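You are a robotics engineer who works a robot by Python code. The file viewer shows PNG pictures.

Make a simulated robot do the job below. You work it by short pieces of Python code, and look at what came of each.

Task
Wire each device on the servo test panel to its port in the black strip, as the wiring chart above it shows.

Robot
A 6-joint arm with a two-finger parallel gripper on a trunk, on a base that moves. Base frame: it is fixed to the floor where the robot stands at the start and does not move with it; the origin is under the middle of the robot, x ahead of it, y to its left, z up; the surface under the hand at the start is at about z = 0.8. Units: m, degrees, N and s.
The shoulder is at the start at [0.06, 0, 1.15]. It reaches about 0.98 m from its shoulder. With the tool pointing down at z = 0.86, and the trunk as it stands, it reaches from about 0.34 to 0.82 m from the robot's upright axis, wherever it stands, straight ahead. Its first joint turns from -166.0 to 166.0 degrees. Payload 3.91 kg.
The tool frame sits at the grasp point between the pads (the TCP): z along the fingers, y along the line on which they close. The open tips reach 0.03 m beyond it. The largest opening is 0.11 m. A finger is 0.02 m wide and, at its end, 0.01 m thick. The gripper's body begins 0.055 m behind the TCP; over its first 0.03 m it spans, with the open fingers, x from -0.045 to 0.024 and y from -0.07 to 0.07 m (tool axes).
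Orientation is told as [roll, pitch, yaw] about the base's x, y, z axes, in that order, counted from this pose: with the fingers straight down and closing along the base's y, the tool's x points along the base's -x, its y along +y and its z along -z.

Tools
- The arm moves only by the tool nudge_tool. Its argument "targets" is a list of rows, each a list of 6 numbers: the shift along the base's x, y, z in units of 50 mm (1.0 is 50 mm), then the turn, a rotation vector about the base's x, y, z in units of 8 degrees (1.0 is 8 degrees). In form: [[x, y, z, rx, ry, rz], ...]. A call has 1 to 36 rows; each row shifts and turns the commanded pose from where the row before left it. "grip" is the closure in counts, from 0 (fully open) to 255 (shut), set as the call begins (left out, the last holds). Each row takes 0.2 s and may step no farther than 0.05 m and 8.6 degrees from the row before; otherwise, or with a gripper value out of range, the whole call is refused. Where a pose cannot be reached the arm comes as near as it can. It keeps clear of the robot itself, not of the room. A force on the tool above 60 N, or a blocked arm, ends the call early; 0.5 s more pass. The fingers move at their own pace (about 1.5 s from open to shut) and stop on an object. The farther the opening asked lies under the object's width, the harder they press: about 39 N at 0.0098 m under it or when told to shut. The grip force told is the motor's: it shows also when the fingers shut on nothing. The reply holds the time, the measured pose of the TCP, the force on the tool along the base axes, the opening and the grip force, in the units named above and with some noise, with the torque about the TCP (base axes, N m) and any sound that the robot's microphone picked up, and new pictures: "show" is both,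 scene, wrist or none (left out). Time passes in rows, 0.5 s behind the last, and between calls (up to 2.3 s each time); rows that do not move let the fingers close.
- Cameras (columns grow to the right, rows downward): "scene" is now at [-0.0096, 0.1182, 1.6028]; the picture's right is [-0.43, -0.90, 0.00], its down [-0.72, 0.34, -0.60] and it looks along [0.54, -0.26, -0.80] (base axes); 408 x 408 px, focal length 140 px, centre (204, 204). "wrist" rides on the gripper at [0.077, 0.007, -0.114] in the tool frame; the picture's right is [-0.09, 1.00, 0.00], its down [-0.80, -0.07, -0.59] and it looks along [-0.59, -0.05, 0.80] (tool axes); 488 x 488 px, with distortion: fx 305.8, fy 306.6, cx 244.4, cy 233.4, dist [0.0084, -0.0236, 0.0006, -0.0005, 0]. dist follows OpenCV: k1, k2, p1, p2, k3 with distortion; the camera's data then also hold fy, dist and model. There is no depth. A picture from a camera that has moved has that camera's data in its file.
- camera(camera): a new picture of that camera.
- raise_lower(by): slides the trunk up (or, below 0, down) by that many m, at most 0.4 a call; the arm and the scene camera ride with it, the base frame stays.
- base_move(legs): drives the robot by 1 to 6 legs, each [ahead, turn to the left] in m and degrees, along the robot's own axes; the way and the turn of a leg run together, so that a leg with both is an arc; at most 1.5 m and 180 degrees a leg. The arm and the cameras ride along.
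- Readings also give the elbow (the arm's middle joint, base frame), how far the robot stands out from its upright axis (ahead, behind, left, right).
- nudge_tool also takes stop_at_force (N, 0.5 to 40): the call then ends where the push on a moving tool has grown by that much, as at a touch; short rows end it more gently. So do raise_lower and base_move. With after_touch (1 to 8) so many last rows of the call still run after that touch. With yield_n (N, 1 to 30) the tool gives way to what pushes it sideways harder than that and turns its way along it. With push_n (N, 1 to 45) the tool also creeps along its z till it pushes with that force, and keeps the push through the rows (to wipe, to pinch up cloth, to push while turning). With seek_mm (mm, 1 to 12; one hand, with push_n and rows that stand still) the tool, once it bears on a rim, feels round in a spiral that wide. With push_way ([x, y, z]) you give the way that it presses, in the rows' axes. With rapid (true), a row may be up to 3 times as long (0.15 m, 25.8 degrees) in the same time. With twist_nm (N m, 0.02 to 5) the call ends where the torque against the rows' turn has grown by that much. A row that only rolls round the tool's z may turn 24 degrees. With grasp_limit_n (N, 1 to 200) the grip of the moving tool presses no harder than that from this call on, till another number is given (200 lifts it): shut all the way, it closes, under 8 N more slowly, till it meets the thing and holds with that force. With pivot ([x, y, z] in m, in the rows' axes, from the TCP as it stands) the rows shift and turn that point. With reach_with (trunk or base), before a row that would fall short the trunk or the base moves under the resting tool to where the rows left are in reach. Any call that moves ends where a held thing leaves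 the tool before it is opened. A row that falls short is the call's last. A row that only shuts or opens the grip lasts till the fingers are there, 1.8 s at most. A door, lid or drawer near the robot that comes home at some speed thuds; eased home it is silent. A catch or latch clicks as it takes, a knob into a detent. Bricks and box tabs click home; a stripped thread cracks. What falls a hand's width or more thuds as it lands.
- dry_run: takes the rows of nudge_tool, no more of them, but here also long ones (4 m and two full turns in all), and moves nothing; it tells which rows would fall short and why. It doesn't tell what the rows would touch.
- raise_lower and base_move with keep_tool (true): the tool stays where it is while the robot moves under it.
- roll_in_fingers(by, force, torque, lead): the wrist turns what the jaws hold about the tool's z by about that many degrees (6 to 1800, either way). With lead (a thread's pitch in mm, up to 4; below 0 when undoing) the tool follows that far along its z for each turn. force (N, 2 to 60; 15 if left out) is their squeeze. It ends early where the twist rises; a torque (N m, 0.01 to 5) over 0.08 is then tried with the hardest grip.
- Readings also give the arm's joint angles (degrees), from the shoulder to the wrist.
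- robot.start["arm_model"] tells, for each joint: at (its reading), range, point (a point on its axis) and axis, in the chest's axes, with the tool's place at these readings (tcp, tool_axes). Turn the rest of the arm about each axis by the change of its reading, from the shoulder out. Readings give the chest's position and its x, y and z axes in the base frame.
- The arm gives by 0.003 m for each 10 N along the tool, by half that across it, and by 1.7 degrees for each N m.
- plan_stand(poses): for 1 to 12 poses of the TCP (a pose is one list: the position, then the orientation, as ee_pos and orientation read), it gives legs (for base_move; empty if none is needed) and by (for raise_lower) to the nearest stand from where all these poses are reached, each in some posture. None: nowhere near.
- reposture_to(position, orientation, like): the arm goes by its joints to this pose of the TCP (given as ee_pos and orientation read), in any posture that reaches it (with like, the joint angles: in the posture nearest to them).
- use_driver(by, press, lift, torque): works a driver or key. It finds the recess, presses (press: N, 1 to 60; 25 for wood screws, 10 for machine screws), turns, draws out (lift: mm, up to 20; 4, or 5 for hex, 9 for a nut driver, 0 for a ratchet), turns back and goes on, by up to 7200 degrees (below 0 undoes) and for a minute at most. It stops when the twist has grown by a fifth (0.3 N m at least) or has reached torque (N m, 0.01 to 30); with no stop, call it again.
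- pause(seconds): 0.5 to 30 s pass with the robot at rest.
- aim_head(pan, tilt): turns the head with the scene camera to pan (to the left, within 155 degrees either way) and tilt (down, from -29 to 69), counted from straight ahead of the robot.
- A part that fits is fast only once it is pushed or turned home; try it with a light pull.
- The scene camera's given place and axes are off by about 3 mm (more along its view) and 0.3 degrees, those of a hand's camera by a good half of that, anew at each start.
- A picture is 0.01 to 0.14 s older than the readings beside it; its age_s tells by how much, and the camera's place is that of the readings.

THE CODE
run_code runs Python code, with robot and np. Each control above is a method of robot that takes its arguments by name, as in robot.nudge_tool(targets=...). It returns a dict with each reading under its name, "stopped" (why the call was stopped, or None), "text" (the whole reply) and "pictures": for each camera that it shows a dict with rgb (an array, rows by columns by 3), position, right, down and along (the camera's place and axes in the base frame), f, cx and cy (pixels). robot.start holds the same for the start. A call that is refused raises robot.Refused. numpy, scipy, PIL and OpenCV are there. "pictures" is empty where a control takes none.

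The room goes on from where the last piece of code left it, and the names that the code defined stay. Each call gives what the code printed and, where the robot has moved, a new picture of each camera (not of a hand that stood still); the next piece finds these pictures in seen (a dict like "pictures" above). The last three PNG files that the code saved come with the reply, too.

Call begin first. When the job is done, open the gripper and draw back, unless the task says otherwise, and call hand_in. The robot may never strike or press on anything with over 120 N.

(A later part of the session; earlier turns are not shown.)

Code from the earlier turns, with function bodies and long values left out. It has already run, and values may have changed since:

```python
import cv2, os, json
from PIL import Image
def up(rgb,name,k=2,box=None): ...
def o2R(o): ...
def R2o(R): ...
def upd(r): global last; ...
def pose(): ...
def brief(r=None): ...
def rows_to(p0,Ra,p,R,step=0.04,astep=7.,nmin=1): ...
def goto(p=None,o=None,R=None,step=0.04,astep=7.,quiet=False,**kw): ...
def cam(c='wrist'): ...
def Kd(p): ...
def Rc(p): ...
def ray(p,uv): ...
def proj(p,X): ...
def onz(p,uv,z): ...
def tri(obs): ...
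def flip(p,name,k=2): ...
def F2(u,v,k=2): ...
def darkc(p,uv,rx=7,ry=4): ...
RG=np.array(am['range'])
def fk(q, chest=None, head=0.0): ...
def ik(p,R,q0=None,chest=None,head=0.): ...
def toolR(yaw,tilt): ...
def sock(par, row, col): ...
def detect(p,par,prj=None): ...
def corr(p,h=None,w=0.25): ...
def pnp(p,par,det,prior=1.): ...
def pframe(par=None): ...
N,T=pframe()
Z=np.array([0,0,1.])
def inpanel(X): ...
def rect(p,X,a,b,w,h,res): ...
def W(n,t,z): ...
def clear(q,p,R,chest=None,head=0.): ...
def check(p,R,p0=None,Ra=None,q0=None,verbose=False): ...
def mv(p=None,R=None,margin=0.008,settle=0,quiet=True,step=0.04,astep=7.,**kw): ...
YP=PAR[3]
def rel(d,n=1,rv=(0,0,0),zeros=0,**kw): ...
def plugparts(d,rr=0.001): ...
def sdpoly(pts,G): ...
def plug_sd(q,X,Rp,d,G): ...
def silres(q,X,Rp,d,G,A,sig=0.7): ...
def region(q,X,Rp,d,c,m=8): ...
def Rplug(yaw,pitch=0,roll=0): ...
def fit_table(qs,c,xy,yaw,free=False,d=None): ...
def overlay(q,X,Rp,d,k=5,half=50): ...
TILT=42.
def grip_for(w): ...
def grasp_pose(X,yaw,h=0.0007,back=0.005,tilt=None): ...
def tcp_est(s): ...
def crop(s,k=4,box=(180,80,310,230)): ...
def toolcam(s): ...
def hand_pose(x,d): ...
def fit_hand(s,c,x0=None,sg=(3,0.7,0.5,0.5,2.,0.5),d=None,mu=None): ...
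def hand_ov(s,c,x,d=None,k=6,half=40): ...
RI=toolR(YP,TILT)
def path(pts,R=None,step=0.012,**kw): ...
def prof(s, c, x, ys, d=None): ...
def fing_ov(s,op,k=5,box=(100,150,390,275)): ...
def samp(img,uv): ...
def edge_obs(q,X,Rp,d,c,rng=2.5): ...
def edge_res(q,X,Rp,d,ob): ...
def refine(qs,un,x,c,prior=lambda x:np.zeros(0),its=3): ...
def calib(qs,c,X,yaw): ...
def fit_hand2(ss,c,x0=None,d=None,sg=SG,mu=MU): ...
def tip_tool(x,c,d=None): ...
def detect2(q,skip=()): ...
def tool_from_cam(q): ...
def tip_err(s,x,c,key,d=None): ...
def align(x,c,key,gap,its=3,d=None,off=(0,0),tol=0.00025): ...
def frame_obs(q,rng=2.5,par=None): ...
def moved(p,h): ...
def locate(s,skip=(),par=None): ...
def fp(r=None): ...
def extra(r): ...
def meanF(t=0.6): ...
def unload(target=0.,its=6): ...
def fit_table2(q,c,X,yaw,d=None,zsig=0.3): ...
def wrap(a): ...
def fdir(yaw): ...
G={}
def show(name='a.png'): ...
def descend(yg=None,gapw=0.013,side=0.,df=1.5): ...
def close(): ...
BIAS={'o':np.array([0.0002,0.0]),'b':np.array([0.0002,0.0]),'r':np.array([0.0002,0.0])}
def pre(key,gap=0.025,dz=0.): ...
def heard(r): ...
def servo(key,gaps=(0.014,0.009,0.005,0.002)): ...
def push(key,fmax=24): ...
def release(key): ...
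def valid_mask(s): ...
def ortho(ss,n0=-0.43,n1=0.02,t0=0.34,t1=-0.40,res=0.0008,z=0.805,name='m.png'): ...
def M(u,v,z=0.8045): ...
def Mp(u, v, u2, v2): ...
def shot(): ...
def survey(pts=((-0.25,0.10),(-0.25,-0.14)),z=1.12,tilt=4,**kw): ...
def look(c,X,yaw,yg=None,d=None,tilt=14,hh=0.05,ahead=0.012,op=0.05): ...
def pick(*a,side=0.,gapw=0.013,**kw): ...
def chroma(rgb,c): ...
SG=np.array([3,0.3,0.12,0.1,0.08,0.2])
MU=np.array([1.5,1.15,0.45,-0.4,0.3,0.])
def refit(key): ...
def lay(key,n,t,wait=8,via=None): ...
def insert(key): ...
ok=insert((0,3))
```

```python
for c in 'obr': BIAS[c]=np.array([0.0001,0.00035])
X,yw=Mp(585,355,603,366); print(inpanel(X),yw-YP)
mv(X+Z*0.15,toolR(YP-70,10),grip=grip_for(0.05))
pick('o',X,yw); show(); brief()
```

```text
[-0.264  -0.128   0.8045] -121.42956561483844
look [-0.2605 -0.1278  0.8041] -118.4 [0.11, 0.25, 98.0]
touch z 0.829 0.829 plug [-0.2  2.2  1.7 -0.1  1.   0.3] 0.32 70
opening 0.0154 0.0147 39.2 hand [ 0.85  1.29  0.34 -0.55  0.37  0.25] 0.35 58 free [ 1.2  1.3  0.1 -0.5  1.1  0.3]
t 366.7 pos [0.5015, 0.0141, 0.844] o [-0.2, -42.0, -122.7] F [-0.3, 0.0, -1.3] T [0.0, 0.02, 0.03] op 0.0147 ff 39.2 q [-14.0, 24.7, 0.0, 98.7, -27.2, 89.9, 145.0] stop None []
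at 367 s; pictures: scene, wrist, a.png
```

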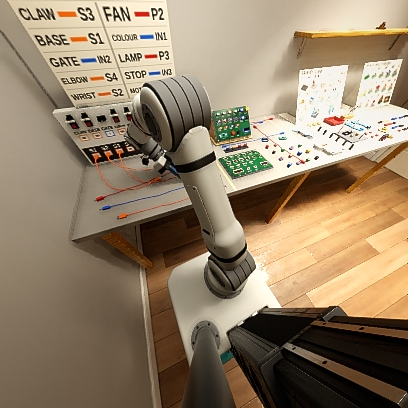

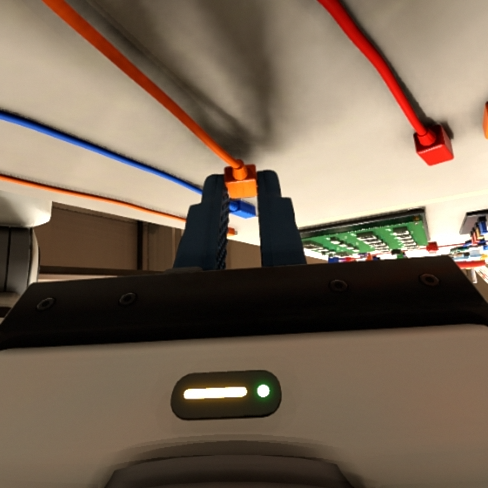

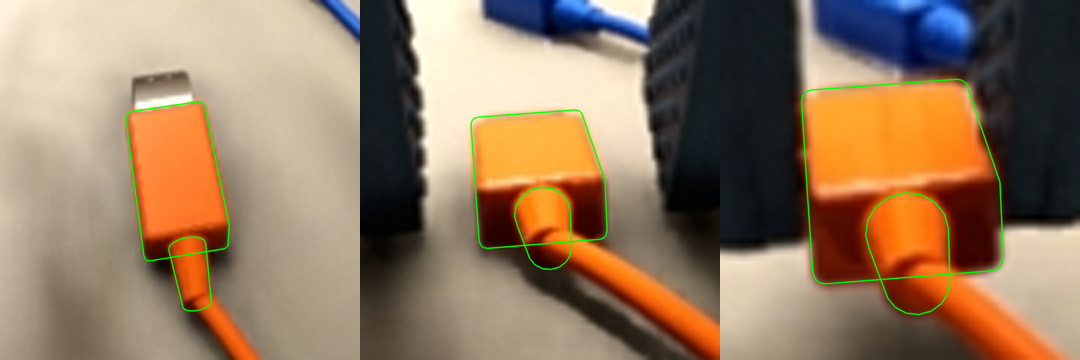

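```python
mv(W(-0.23,-0.04,0.93),toolR(YP-105,TILT),step=0.015)
mv(W(-0.20,0.08,1.04),toolR(YP-55,TILT),step=0.015)
mv(W(-0.14,0.20,1.03),RI,step=0.015)
mv(pre((1,1),0.045,0.0),RI,step=0.012)
xh0=G['xh']; refit((1,1)); show(); up(cam('scene')['rgb'],'b.png',3,(40,80,280,240))
```

```text
refit [ 2.21  1.27 -0.48 -0.45  0.3   0.15] 0.5 39 free [ 3.   1.2 -1.3 -0.5 -1.9  0.1] at pick [ 0.81  1.28  0.34 -0.55  0.36  0.27]
at 376 s; pictures: scene, wrist, a.png, b.png
```

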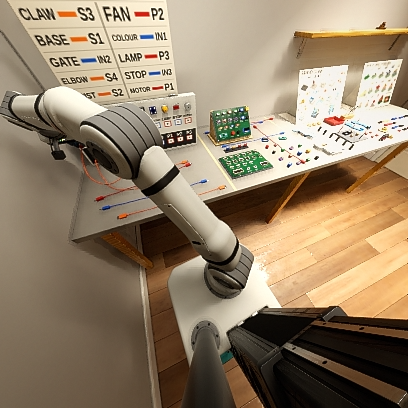

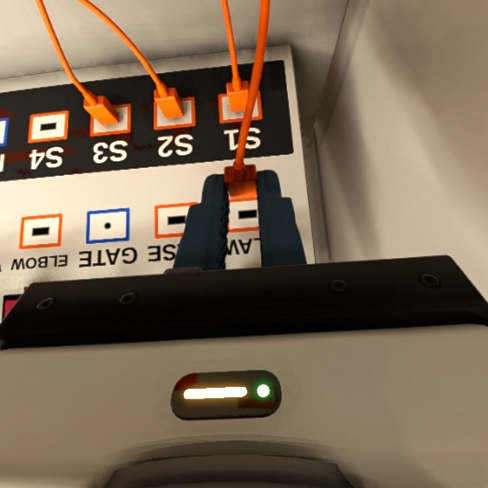

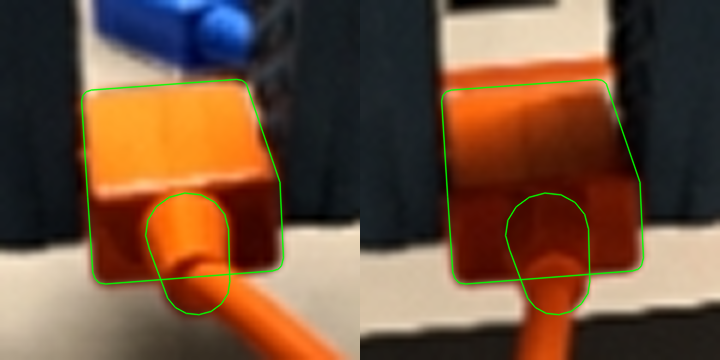

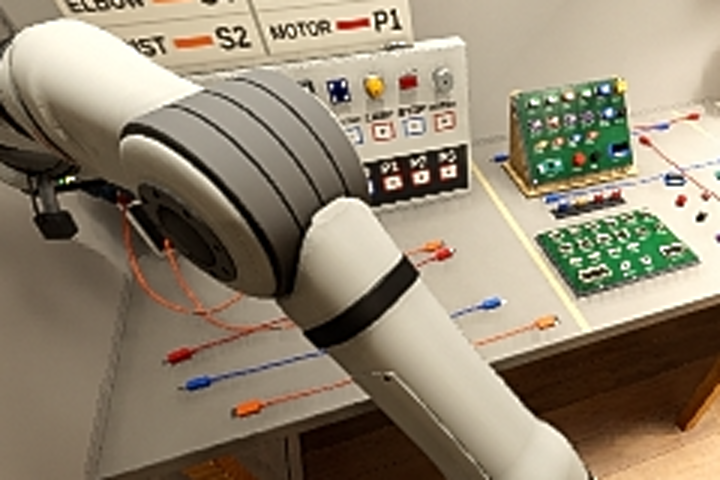

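```python
print(check(pre((1,1),-0.011),RI,verbose=True)[1])
G['ims']=[]
ok=insert((1,1))
if ok: survey(((-0.32,0.10),(-0.32,-0.14)),z=1.16)
```

```text
[-33.  40.   0.  53. -30.  55.  48.] {'d': np.float64(0.0115), 'w': 'body/dev'} set()
{'d': np.float64(0.0115), 'w': 'body/dev'}
servo [-29.6  -0.1   0.7] [-14.5   0.3  -0.6] [-9.8 -0.1  0.7] [-4.   0.4  0.9] [-3.3 -0.8  0.5] ang [-0.   0.  -0.1] 152
in [ 1.8 -0.1  0.7] [-1.8  0.4  0.6] False []
  [3.6 0.2 0.7] [-5.  -1.7  2.3] [];  [5.1 0.4 0.7] [-10.6   0.5   1.1] [];  [9.3 0.2 0.8] [-8.  -0.1  0.2] ['heard: snap'];  [9.6 0.2 0.7] [-9.8 -0.9 -1.7] [];  [9.7 0.2 0.7] [-14.   -2.   -1.1] [];
snap True hand now [ 0.9  1.1  0.2 -0.5 -0.   0.1]
pull [3.2 2.3 1.9] [9.6 0.2 0.8]
at 415 s; pictures: scene, wrist, a.png, m.png
```

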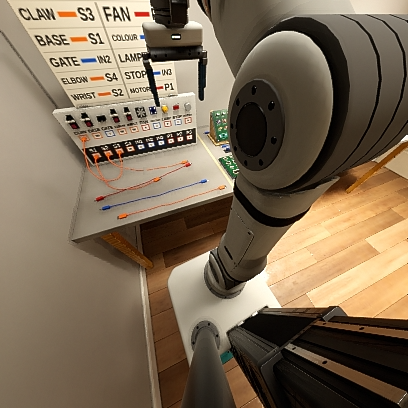

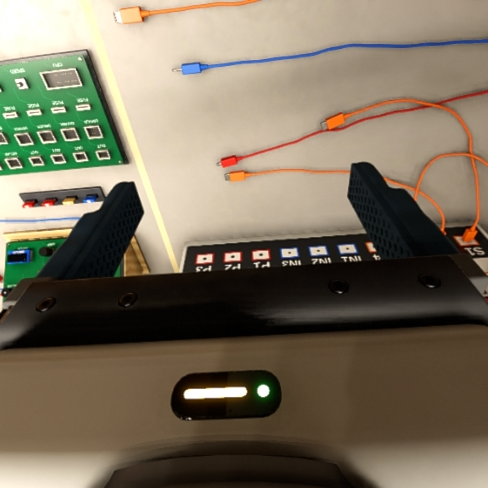

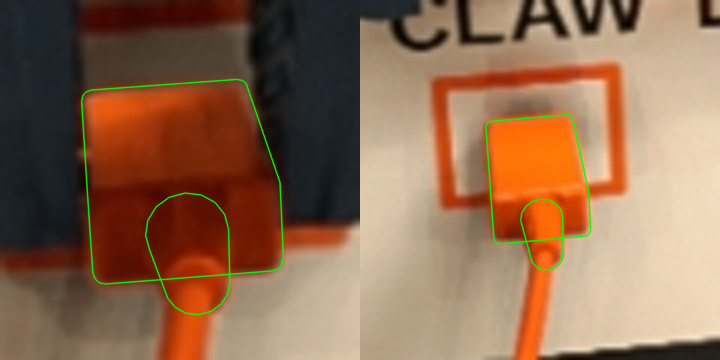

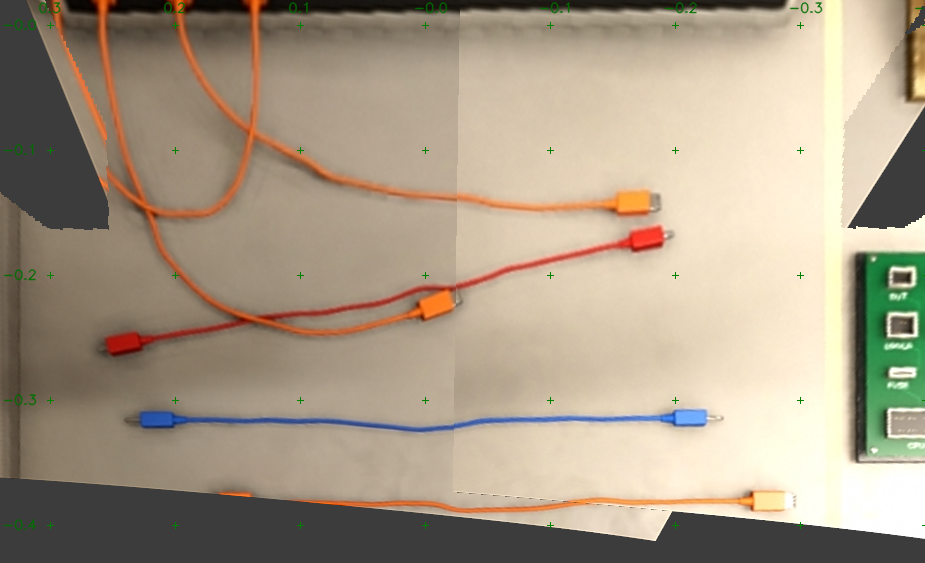

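```python
mv(M(385,315,0.95),toolR(YP-80,0),grip=grip_for(0.04))
mv(M(385,315,0.885),toolR(YP-80,0)); s=shot()
ortho([s],n0=-0.28,n1=-0.16,t0=0.11,t1=-0.05,res=0.00025,z=0.802)
```

```text
at 419 s; pictures: scene, wrist, m.png
```

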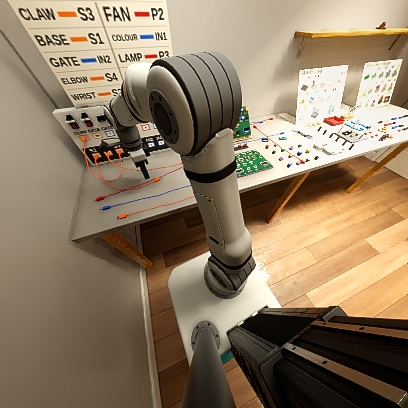

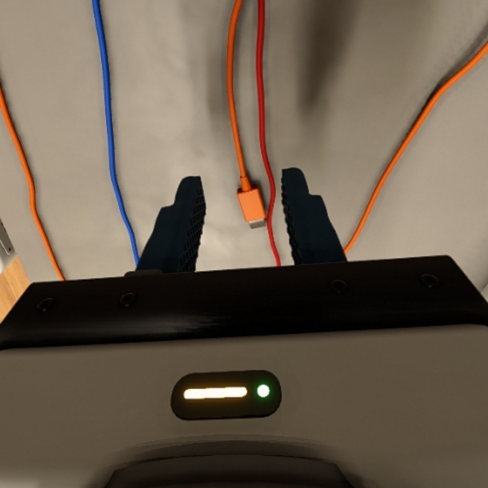

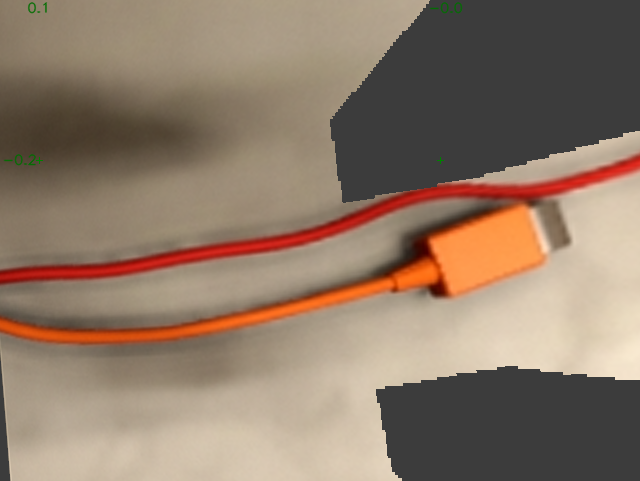

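```python
yy=YP-74; lf=np.cross(Z,fdir(yy)); Xf=M(345,259,0.85)
mv(Xf-lf*0.0214,toolR(yy,0),grip=grip_for(0.03),settle=1)
s=shot(); ortho([s],n0=-0.28,n1=-0.16,t0=0.11,t1=-0.05,res=0.00025,z=0.802)
pe,Re=tcp_est(s); dv=Xf-lf*0.0214-pe; print(dv); dv[2]=-0.014
rel(dv,n=4,stop_at_force=3); r=rel(-Z*0.01,n=12,stop_at_force=2.5); brief()
rel(Z*0.0008); rel(lf*0.022,n=8,stop_at_force=6); rel(-lf*0.002); rel(Z*0.04,n=4); s=shot(); ortho([s],n0=-0.28,n1=-0.16,t0=0.11,t1=-0.05,res=0.00025,z=0.802)
```

```text
[ 0.0011 -0.001  -0.0009]
t 424.6 pos [0.5199, 0.141, 0.8332] o [0.5, 0.0, -78.2] F [-0.8, 0.0, 0.1] T [-0.02, 0.0, 0.0] op 0.0303 ff 0.0 q [-17.1, 15.4, 0.0, 105.9, 0.0, 58.2, 95.3] stop stopped in row 8: the force on the tool changed by as much as was asked; the commanded pose now lies on the row's line, as far along as the tool got []
at 429 s; pictures: scene, wrist, m.png
```

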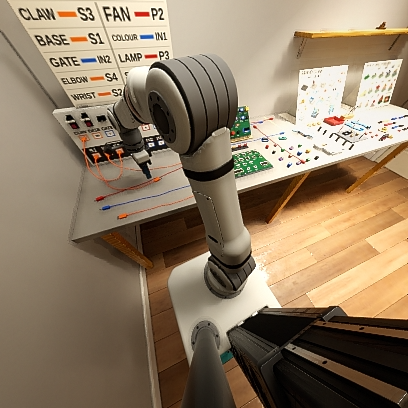

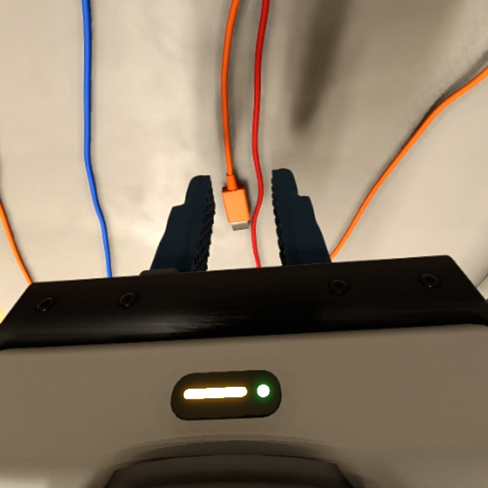

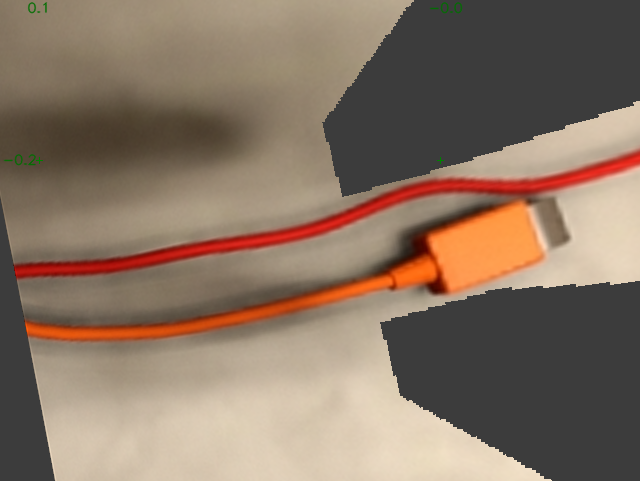

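```python
Xf=M(340,262,0.85)
mv(Xf-lf*0.0214,toolR(yy,0),settle=1)
s=shot(); pe,Re=tcp_est(s); dv=Xf-lf*0.0224-pe; print(dv); dv[2]=-0.012
rel(dv,n=4,stop_at_force=3); r=rel(-Z*0.011,n=12,stop_at_force=2.5); brief()
s=shot(); Image.fromarray(crop(s,5,(170,90,330,230))).save('a.png')
```

```text
[-0.0004  0.     -0.0022]
t 435.8 pos [0.5181, 0.1395, 0.8304] o [-0.1, 0.0, -78.7] F [-0.1, -0.6, 0.5] T [0.01, -0.04, 0.0] op 0.0303 ff 0.0 q [-16.8, 15.7, 0.0, 105.8, 0.0, 58.6, 95.5] stop stopped in row 12: the force on the tool changed by as much as was asked; the commanded pose now lies on the row's line, as far along as the tool got []
at 436 s; pictures: scene, wrist, a.png
```

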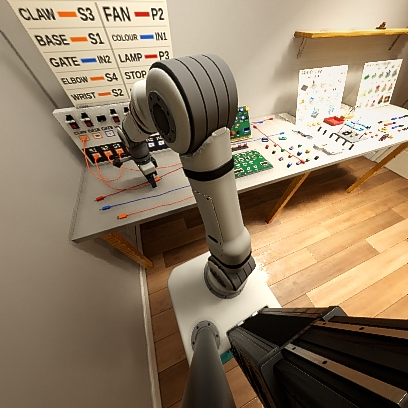

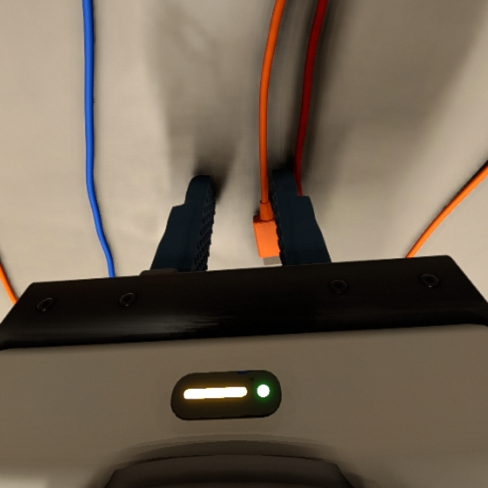

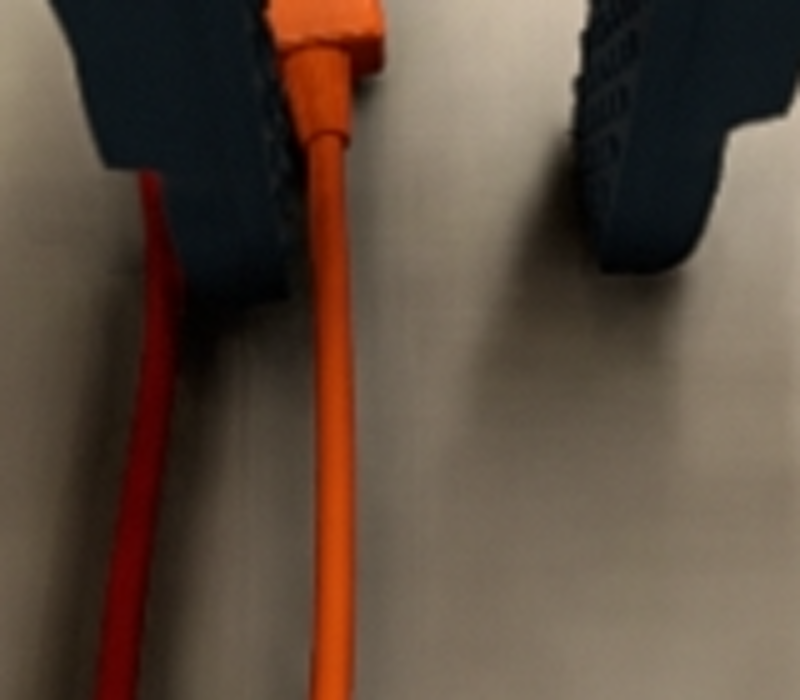

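```python
rel(Z*0.0003); rel(lf*0.022,n=8,stop_at_force=6); brief(); rel(-lf*0.002); rel(Z*0.04,n=4); s=shot(); ortho([s],n0=-0.28,n1=-0.16,t0=0.11,t1=-0.05,res=0.00035,z=0.802)
```

```text
t 438.6 pos [0.5403, 0.1433, 0.8315] o [-0.1, 0.0, -78.7] F [-0.4, 0.3, 0.5] T [0.01, -0.01, 0.02] op 0.0303 ff 0.0 q [-16.6, 18.4, 0.0, 101.7, 0.0, 60.2, 95.3] stop None []
at 441 s; pictures: scene, wrist, m.png
```

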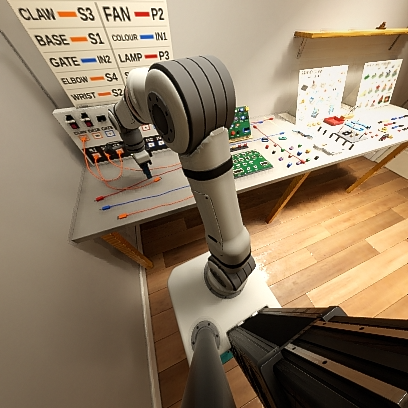

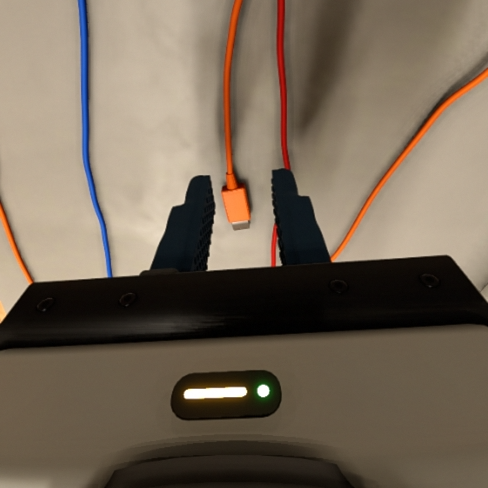

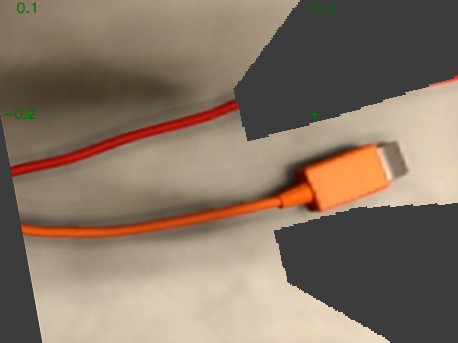

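```python
X,yw=Mp(345,177,397,159)
pick('o',X,yw,gapw=0.010); show('b.png')
mv(W(-0.21,0.04,0.92),toolR(YP-55,TILT),step=0.015)
mv(W(-0.15,0.16,1.0),RI,step=0.015)
mv(pre((1,2),0.045,0.0),RI,step=0.012)
G['ims']=G['ims'][2:]
ok=insert((1,2))
if ok: survey(((-0.32,0.10),(-0.32,-0.14)),z=1.16)
os.remove('b.png')
```

```text
look [-0.223  -0.0074  0.804 ] -69.7 [0.16, 0.23, 100.0]
touch z 0.8288 0.8288 plug [2.4 1.  0.8 0.2 0.1 0.3] 0.34 70
opening 0.0156 0.015 38.8 hand [ 2.62  1.2   0.51 -0.48  0.37  0.11] 0.35 56 free [ 2.7  1.2  0.4 -0.5  1.   0.2]
servo [-28.6   0.3   0.9] [-13.1   0.6  -1.6] [-9.7 -0.1  0.7] [-4.5  0.4 -0. ] [-2.7  0.1  0.3] ang [ 0.3 -0.3 -0.5] 196
in [ 3.9 -1.1 -0.1] [-1.5 -0.5 -2.2] False []
  [ 5.4 -0.6 -0.1] [-4.8  1.6 -2.1] [];  [ 6.7 -0.4 -0.1] [-6.2 -0.5 -1.5] [];  [ 9.8 -0.1 -0.1] [-7.  -0.6 -0.9] [];  [12.1 -0.1 -0.2] [-10.3  -0.7  -0.2] ['heard: snap'];  [12.1 -0.1 -0.2] [-11.9  -0.4  -1.3] [];  [12.2 -0.1 -0.2] [-19.4  -1.7  -1.4] [];
snap True hand now [ 2.7  1.1  0.4 -0.5  0.1  0.1]
pull [ 2.4 -0.1  1.5] [12.1 -0.1 -0.1]
at 502 s; pictures: scene, wrist, a.png, m.png
```

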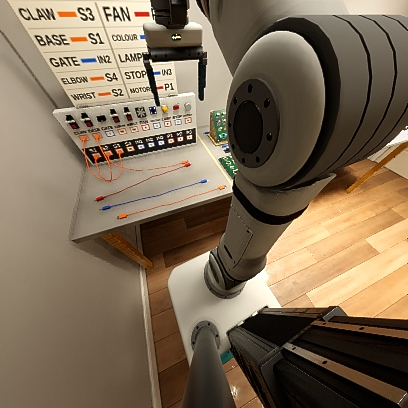

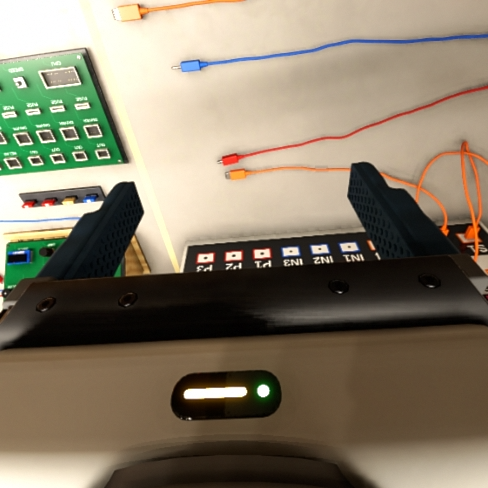

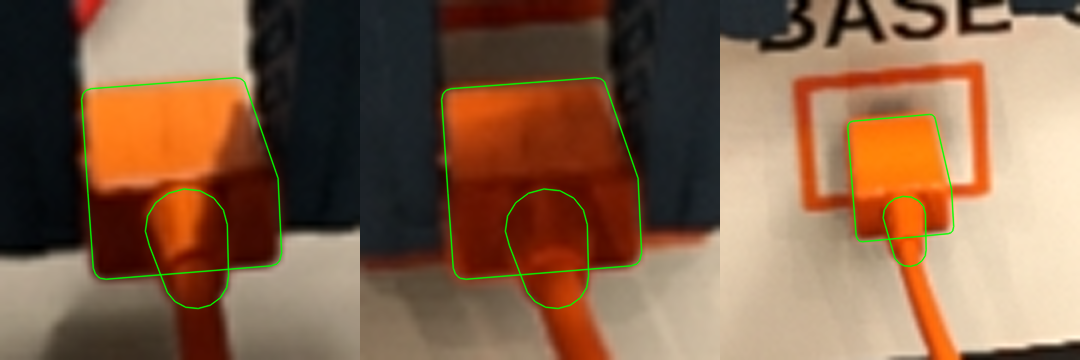

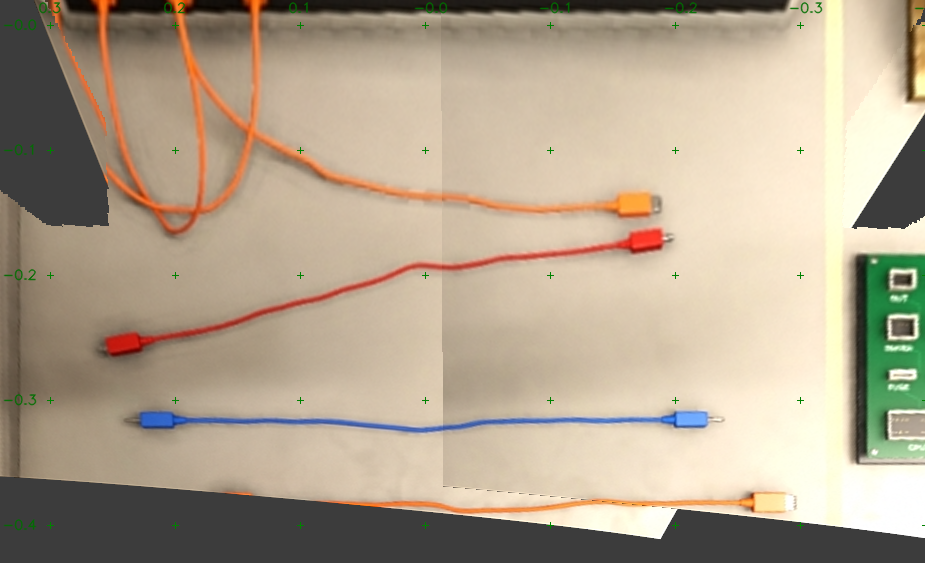

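```python
X=np.array([0.390,0.284,0.8045])
mv(W(-0.33,0.1,1.0),toolR(YP+60,10),grip=grip_for(0.05))
pick('o',X,YP+90)
mv(W(-0.375,0.10,0.93),toolR(YP+75,TILT),step=0.015)
mv(W(-0.36,0.0,1.08),toolR(YP+25,TILT),step=0.015)
mv(W(-0.35,-0.07,1.2),RI,step=0.015); mv(W(-0.35,-0.07,1.285),RI,step=0.01)
lay((0,4),-0.235,-0.205)
G['ims']=G['ims'][2:]+[hand_ov(shot(),'o',G['xh'],None,6,30)]; show()
```

```text
look [-0.3839  0.1517  0.804 ] 90.2 [0.08, 0.15, 95.0]
touch z 0.8283 0.8283 plug [0.8 1.2 0.8 0.4 0.  0. ] 0.14 70
opening 0.0154 0.0143 39.1 hand [ 0.14  1.29  0.47 -0.57  0.33  0.12] 0.33 69 free [ 0.1  1.3  0.4 -0.6  0.8  0.1]
clock: 524.2
ee_pos: [0.3998, 0.1613, 1.0348]
orientation: [-0.2, -42.1, 36.1]
contact_force: [0.3, 0.5, -0.6]
wrist_torque: [0.0, 0.0, 0.01]
opening: 0.0143
finger_force: 38.8
joint angles: [-19.4, -24.3, 0.0, 122.5, 16.6, 42.1, -25.0]
elbow: [-0.0639, -0.0423, 1.2034]
out of reach, approached as far as the arm can: row 10 (row 10: the arm would meet the robot's body; short by 0.015 m and 4.0 degrees)
joints allow a turn about the tool's z of: [0.0, -140.0]
trunk travel left (down, up): [-0.247, 0.363]
robot x, y, heading: [0.0032, -0.0027, 0.1]
stands out: [0.431, 0.26, 0.263, 0.263]
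chest position: [0.0008, -0.0007, 0.8206]
chest axes: [[1.0, 0.0, -0.0002], [0.0, 1.0, -0.0001], [0.0002, 0.0001, 1.0]]
head pan, tilt: [-25.5, 53.2]
Traceback (most recent call last):
  File "code53", line 6, in <module>
    mv(W(-0.36,0.0,1.08),toolR(YP+25,TILT),step=0.015)
    ~~^^^^^^^^^^^^^^^^^^^^^^^^^^^^^^^^^^^^^^^^^^^^^^^^
  File "code12", line 44, in mv
    if np.linalg.norm(np.array(r['ee_pos'])-p)>0.012 and not r['stopped']: print(r['text']); raise RuntimeError('fell short')
                                                                                             ^^^^^^^^^^^^^^^^^^^^^^^^^^^^^^^^
RuntimeError: fell short
at 524 s; pictures: scene, wrist
```

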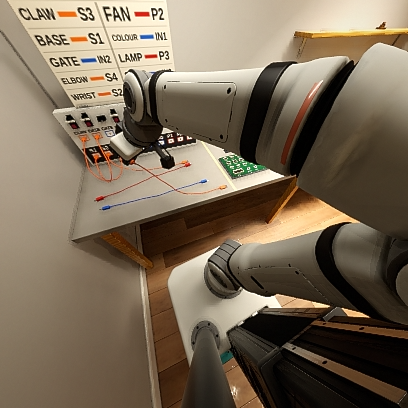

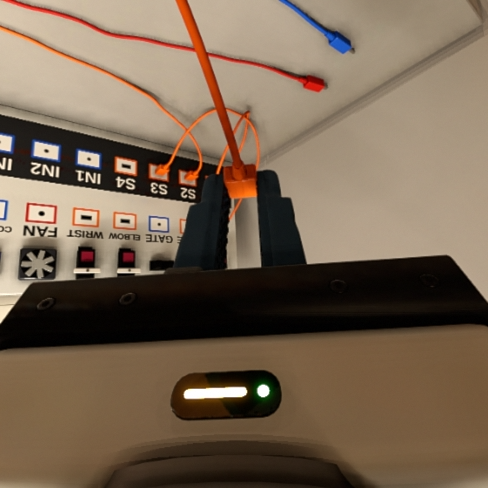

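```python
RG[1][0]=-20
p,R=pose()
goto(W(-0.36,0.02,1.06),R=toolR(YP+75,TILT),step=0.012)
mv(W(-0.365,-0.07,1.2),toolR(YP+75,TILT),step=0.015,quiet=False); mv(W(-0.365,-0.07,1.285),toolR(YP+70,TILT),step=0.01,quiet=False)
mv(W(-0.27,-0.16,1.285),toolR(YP+20,TILT),step=0.008,astep=4,quiet=False)
lay((0,4),-0.235,-0.205)
G['ims']=G['ims'][2:]+[hand_ov(shot(),'o',G['xh'],None,6,30)]; show()
```

```text
t 525.6 pos [0.4035, 0.1547, 1.0591] o [0.2, -42.1, 70.2] F [-0.1, -0.2, -0.2] T [0.01, 0.01, 0.0] op 0.0143 ff 38.5 q [-4.8, -16.0, 0.0, 112.8, 40.9, 68.8, -75.8] stop None []
t 528.5 pos [0.3898, 0.0613, 1.2] o [-0.6, -41.9, 70.9] F [-0.1, 0.7, -0.2] T [-0.01, 0.0, -0.01] op 0.0143 ff 38.8 q [13.5, -13.5, 0.0, 88.5, 42.1, 97.0, -75.9] stop None []
t 530.8 pos [0.394, 0.0633, 1.2852] o [0.5, -41.9, 64.9] F [0.3, 0.6, 0.2] T [0.02, 0.02, -0.03] op 0.0143 ff 39.1 q [12.4, -8.4, 0.0, 68.9, 42.5, 104.2, -61.0] stop None []
t 534.7 pos [0.4768, -0.0364, 1.2847] o [0.0, -42.1, 15.5] F [0.8, 0.5, -0.5] T [0.01, 0.03, 0.0] op 0.0143 ff 38.8 q [14.4, -6.8, 0.0, 67.6, 19.8, 81.7, -26.2] stop None []
at 557 s; pictures: scene, wrist, a.png
```

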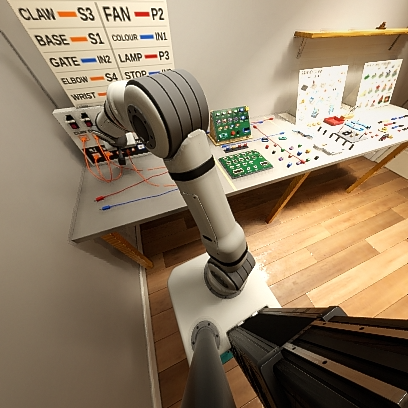

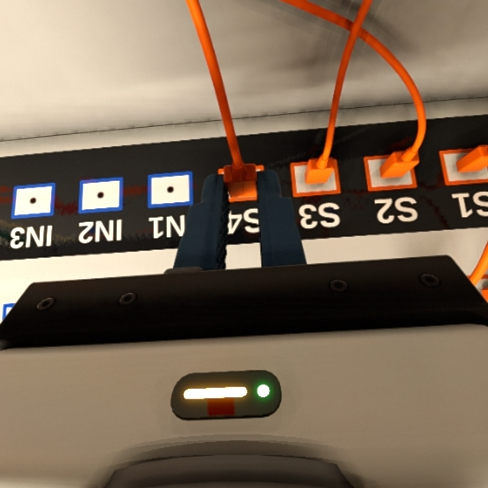

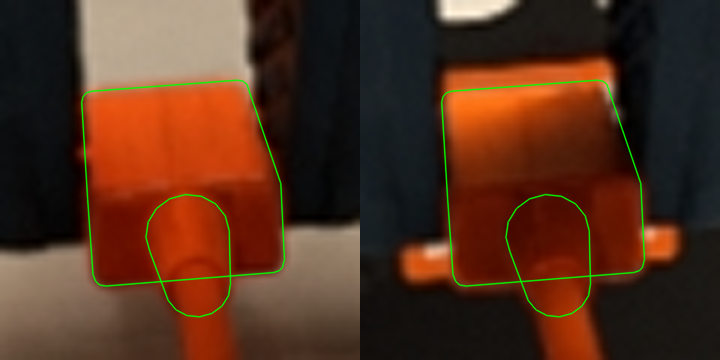

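```python
G['ims']=[]
ok=insert((0,4))
if ok: survey(((-0.30,0.10),(-0.30,-0.14)),z=1.16,res=0.001)
```

```text
servo [-31.8  -0.6   0.3] [-13.4   1.    1.2] [-10.2   0.4   0.7] [-4.6  0.9 -0.7] [-0.7 -0.3  0.8] ang [ 0.1 -0.2 -0.5] 124
in [ 2.8 -0.5  0.1] [-0.3  0.6 -0.6] False []
  [ 4.5 -0.2  0.1] [-2.5 -0.7 -2.2] [];  [5.7 0.1 0. ] [-6.2 -0.8 -1. ] [];  [ 8.6 -0.   0.1] [-7.  -0.3 -1.1] [];  [11.4 -0.   0. ] [-8.9 -1.4 -1.7] ['heard: snap'];  [11.4 -0.   0. ] [-12.7  -1.5  -1.3] [];  [11.5  0.   0. ] [-14.7  -0.4  -0.8] [];
snap True hand now [-0.3  1.1  0.3 -0.5  1.1  0.3]
pull [3.6 0.9 0.8] [11.4  0.   0.1]
at 600 s; pictures: scene, wrist, a.png, m.png
```

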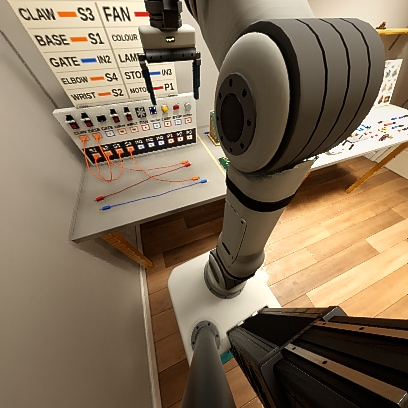

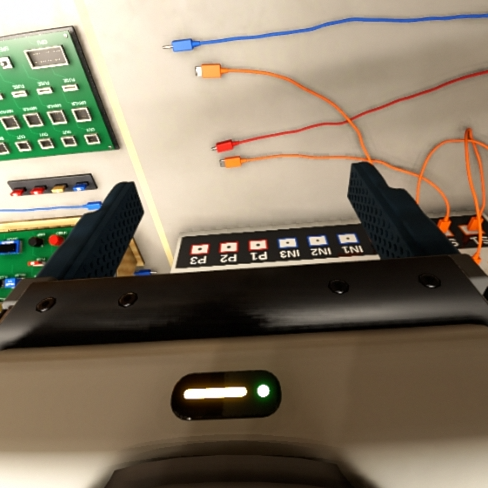

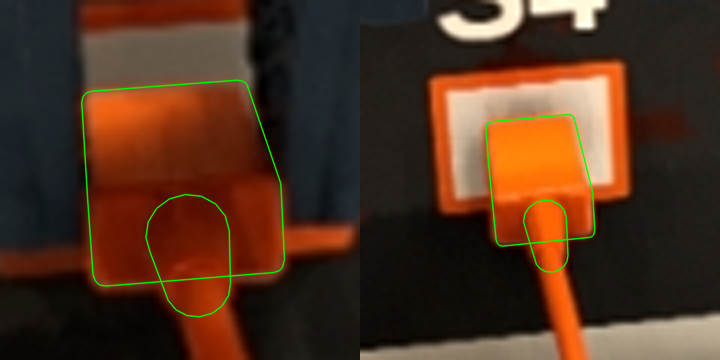

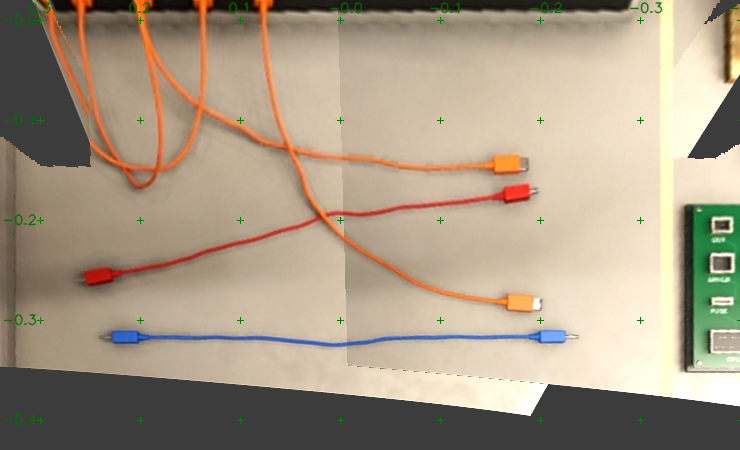

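```python
X,yw=Mp(552,337,575,337)
mv(X+Z*0.17,toolR(YP-70,10),grip=grip_for(0.05))
pick('b',X,yw); show()
```

```text
look [-0.3135 -0.2127  0.8044] -90.0 [0.1, 0.46, 87.0]
touch z 0.8286 0.8286 plug [1.9 1.4 1.  0.  0.  0.1] 0.36 61
opening 0.0113 0.0106 38.7 hand [ 3.01  1.23  0.45 -0.4   0.3   0.02] 0.48 19 free [ 3.   1.2  0.5 -0.4  0.3  0. ]
at 616 s; pictures: scene, wrist, a.png
```

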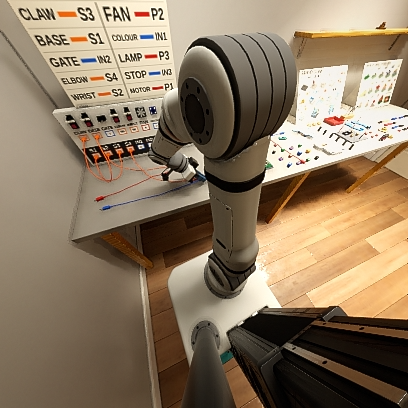

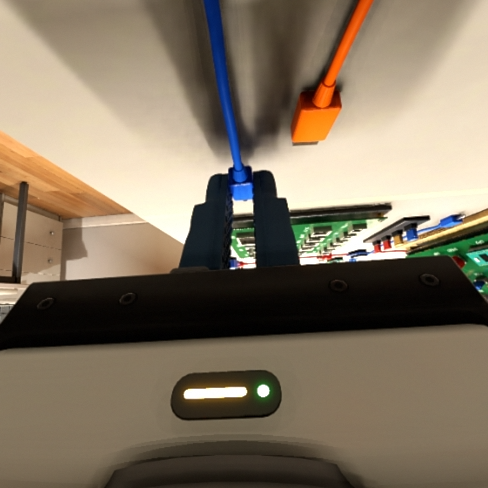

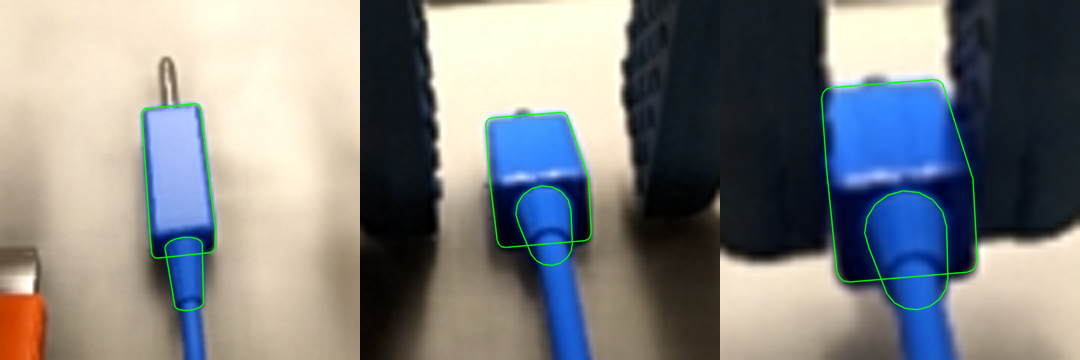

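```python
def tiplen():
    q=corr(G['top']); f=fdir(G['yaw']); im=rect(q,G['X']+f*0.013,f,-np.cross(Z,f),220,80,0.0001)
    for k in range(0,21,2): cv2.line(im,(220+k*10,0),(220+k*10,20 if k%10 else 40),(0,160,0),1)
    return im
G['ims']=[cv2.resize(tiplen(),None,fx=1.5,fy=1.5)]
mv(W(-0.315,-0.12,0.96),toolR(YP-80,TILT),step=0.015)
mv(W(-0.31,0.0,1.12),toolR(YP-60,TILT),step=0.015)
mv(W(-0.2,0.0,1.08),toolR(YP-20,TILT),step=0.012)
mv(W(-0.11,-0.02,0.96),RI,step=0.012)
mv(pre((0,6),0.035,0.015),RI,step=0.012)
G['ims'].append(hand_ov(shot(),'b',G['xh'],None,6,30)); show()
```

```text
at 630 s; pictures: scene, wrist, a.png
```

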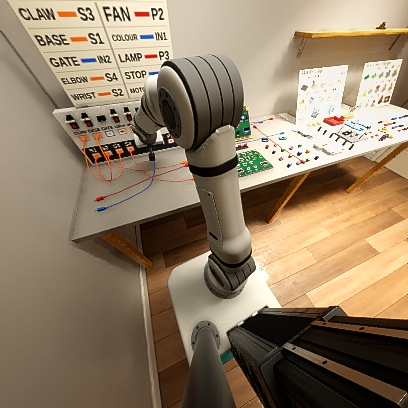

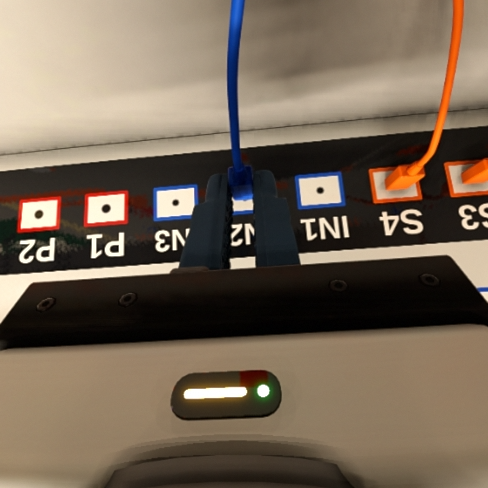

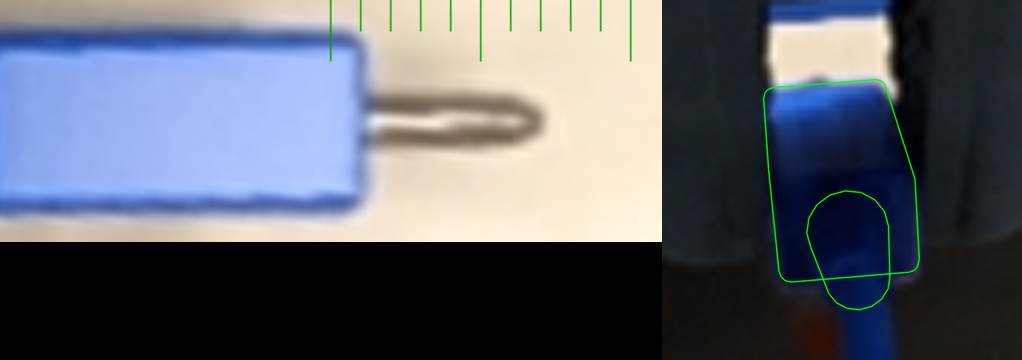

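```python
G['xh']=np.array([2.2,1.2,0.45,-0.4,0.3,0]); G['ims']=[]
ok=insert((0,6))
if ok: survey(((-0.30,0.10),(-0.30,-0.14)),z=1.16,res=0.001)
```

```text
servo [-28.8  -0.2   0.3] [-13.3  -0.3   0.6] [-8.  -0.3  1.5] [-4.4 -1.   0.9] [-2.3  0.8 -0.2] ang [-0.1  0.2 -0. ] 134
in [2.6 0.1 0.2] [-0.9 -0.6 -0.2] False []
  [ 4.1  0.  -0.4] [-1.5 -2.6  0.1] [];  [ 8.2  0.  -0.4] [-3.  -1.7 -0.6] [];  [ 9.6  0.  -0.4] [-4.7 -4.6 -0.5] [];  [11.  -0.  -0.4] [-8.3 -1.   1.6] [];  [14.  -0.  -0.5] [-7.5 -2.2  0.6] [];  [15.9 -0.  -0.5] [-11.5   0.4   1.7] ['heard: snap'];  [15.9 -0.  -0.5] [-18.4  -2.1  -0.8] [];
snap True hand now [ 2.7  1.8  0.4 -0.4  0.3 -0. ]
pull [ 3.   1.2 -0.9] [16.  -0.  -0.4]
at 673 s; pictures: scene, wrist, a.png, m.png
```

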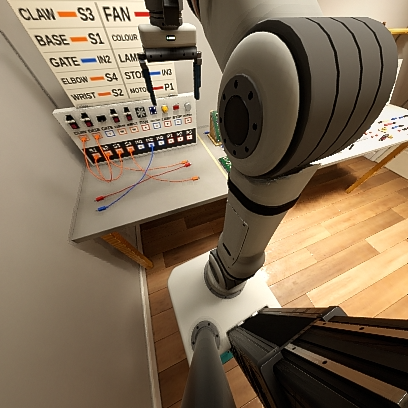

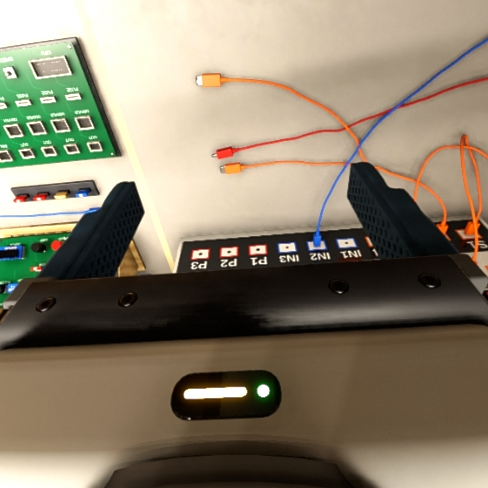

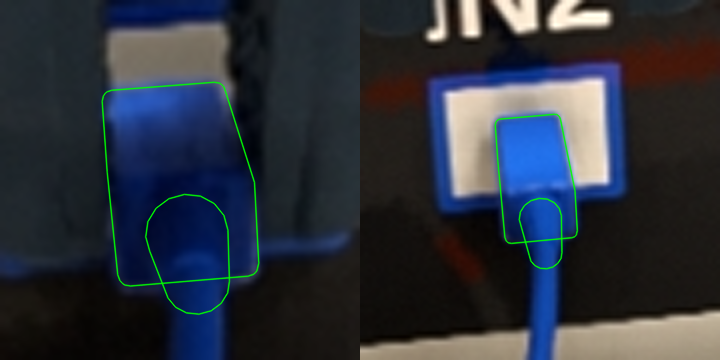

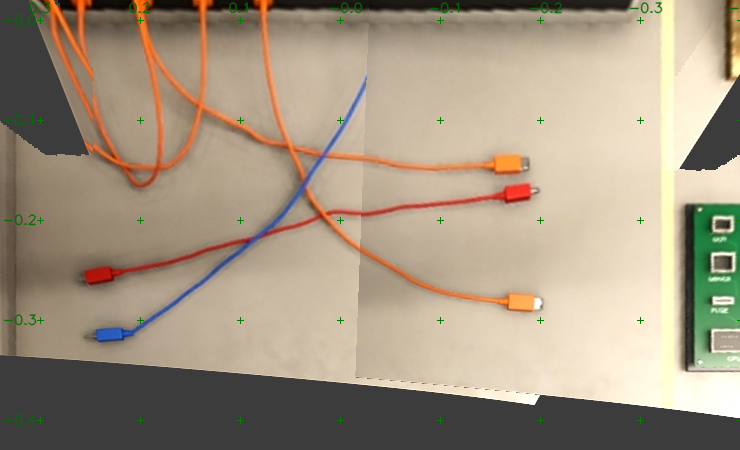

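```python
BIAS['b']=np.array([0.0001,0.0001])
X,yw=Mp(110,334,88,336)
mv(X+Z*0.19-T*0.04,toolR(YP+60,10),grip=grip_for(0.05))
pick('b',X,yw)
mv(W(-0.27,0.19,0.92),toolR(YP+75,TILT),step=0.015)
mv(W(-0.2,0.15,1.0),toolR(YP+35,TILT),step=0.015)
mv(W(-0.13,0.135,1.0),RI,step=0.015)
mv(pre((1,3),0.045,0.0),RI,step=0.012)
G['ims']=G['ims'][2:]
ok=insert((1,3))
if ok: survey(((-0.30,0.10),(-0.30,-0.14)),z=1.16,res=0.001)
```

```text
look [-0.3168  0.23    0.8043] 94.9 [0.07, 0.09, 87.0]
touch z 0.829 0.8298 plug [2.1 1.2 0.8 0.1 0.  0.2] 0.1 60
opening 0.0116 0.0107 38.0 hand [ 0.39  1.45  0.41 -0.41  0.3   0.01] 0.12 22 free [ 0.5  1.4  0.4 -0.4  0.1  0. ]
servo [-30.5  -0.7  -1.2] [-13.6   1.7   1.6] [-9.7 -0.6  0.2] [-4.9  0.2 -0.5] [-2.  -0.6 -0.6] ang [-0.  -0.  -0.2] 244
in [ 3.9 -0.   0.4] [-0.8  0.9 -2. ] False []
  [7.  0.1 0.3] [-3.4 -1.7 -1.5] [];  [9.2 0.1 0.3] [-4.3 -1.4 -0.5] [];  [11.   0.1  0.3] [-10.   -2.5  -1.5] [];  [11.7  0.1  0.3] [-11.   -2.3  -2. ] [];  [15.5  0.1  0.2] [-7.8 -2.8 -1.9] ['heard: snap'];  [15.5  0.1  0.2] [-13.7  -3.   -1.5] [];
snap True hand now [ 0.2  1.7  0.4 -0.4  0.2  0. ]
pull [3.1 0.6 2.9] [15.5  0.2  0.3]
at 738 s; pictures: scene, wrist, a.png, m.png
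```

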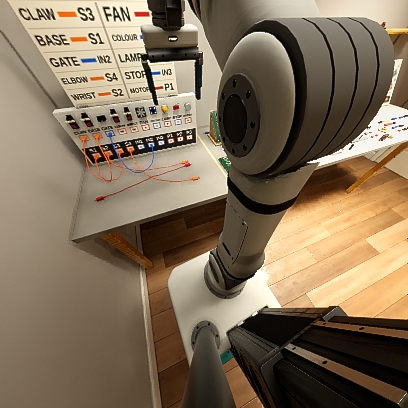

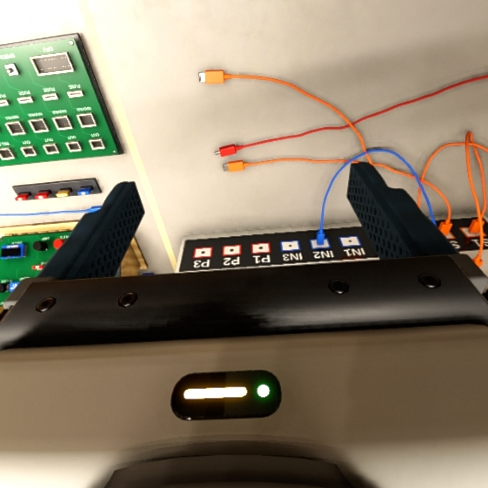

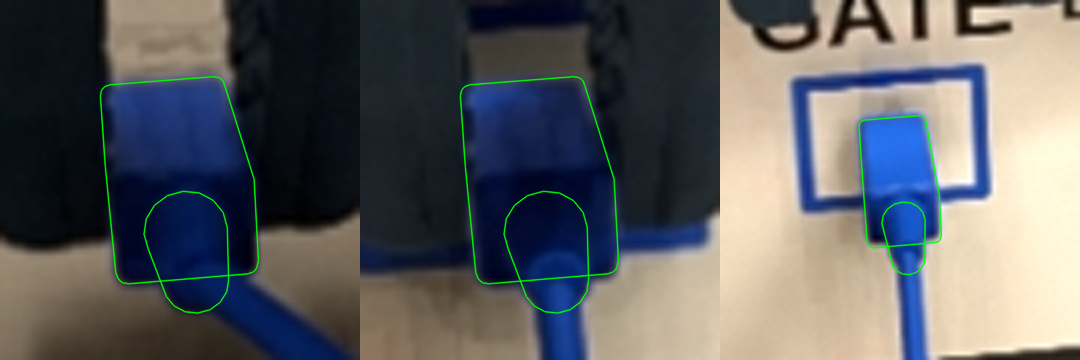

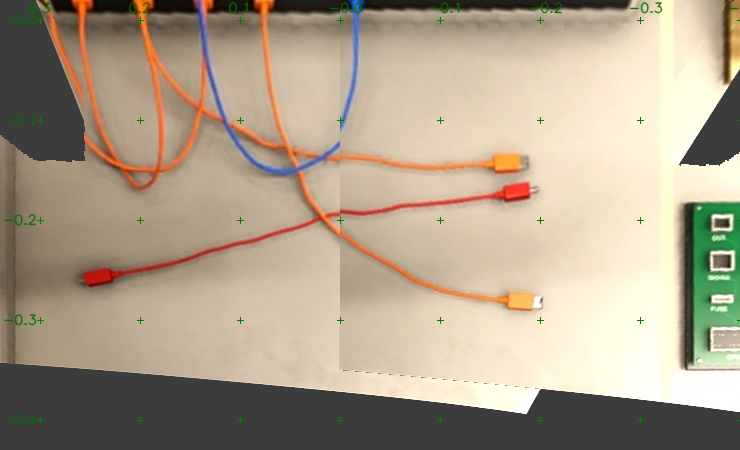

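```python
mv(W(-0.25,0.0,1.15),toolR(YP,5),grip=grip_for(0.05))
ims=[]
for pan,tilt in[(-60,50),(-140,45),(150,50)]:
    r=upd(robot.aim_head(pan=pan,tilt=tilt)); ims.append(r['pictures']['scene'])
Image.fromarray(np.hstack([i['rgb'] for i in ims])).save('a.png'); FL=ims
r=upd(robot.aim_head(pan=-25,tilt=53))
s0=robot.start['pictures']['scene']
print(onz(s0,(160,274),0.0),onz(s0,(137,258),0.75))
```

```text
[0.4493 0.4059 0.    ] [0.3772 0.3713 0.75  ]
at 750 s; pictures: scene, wrist, a.png
```

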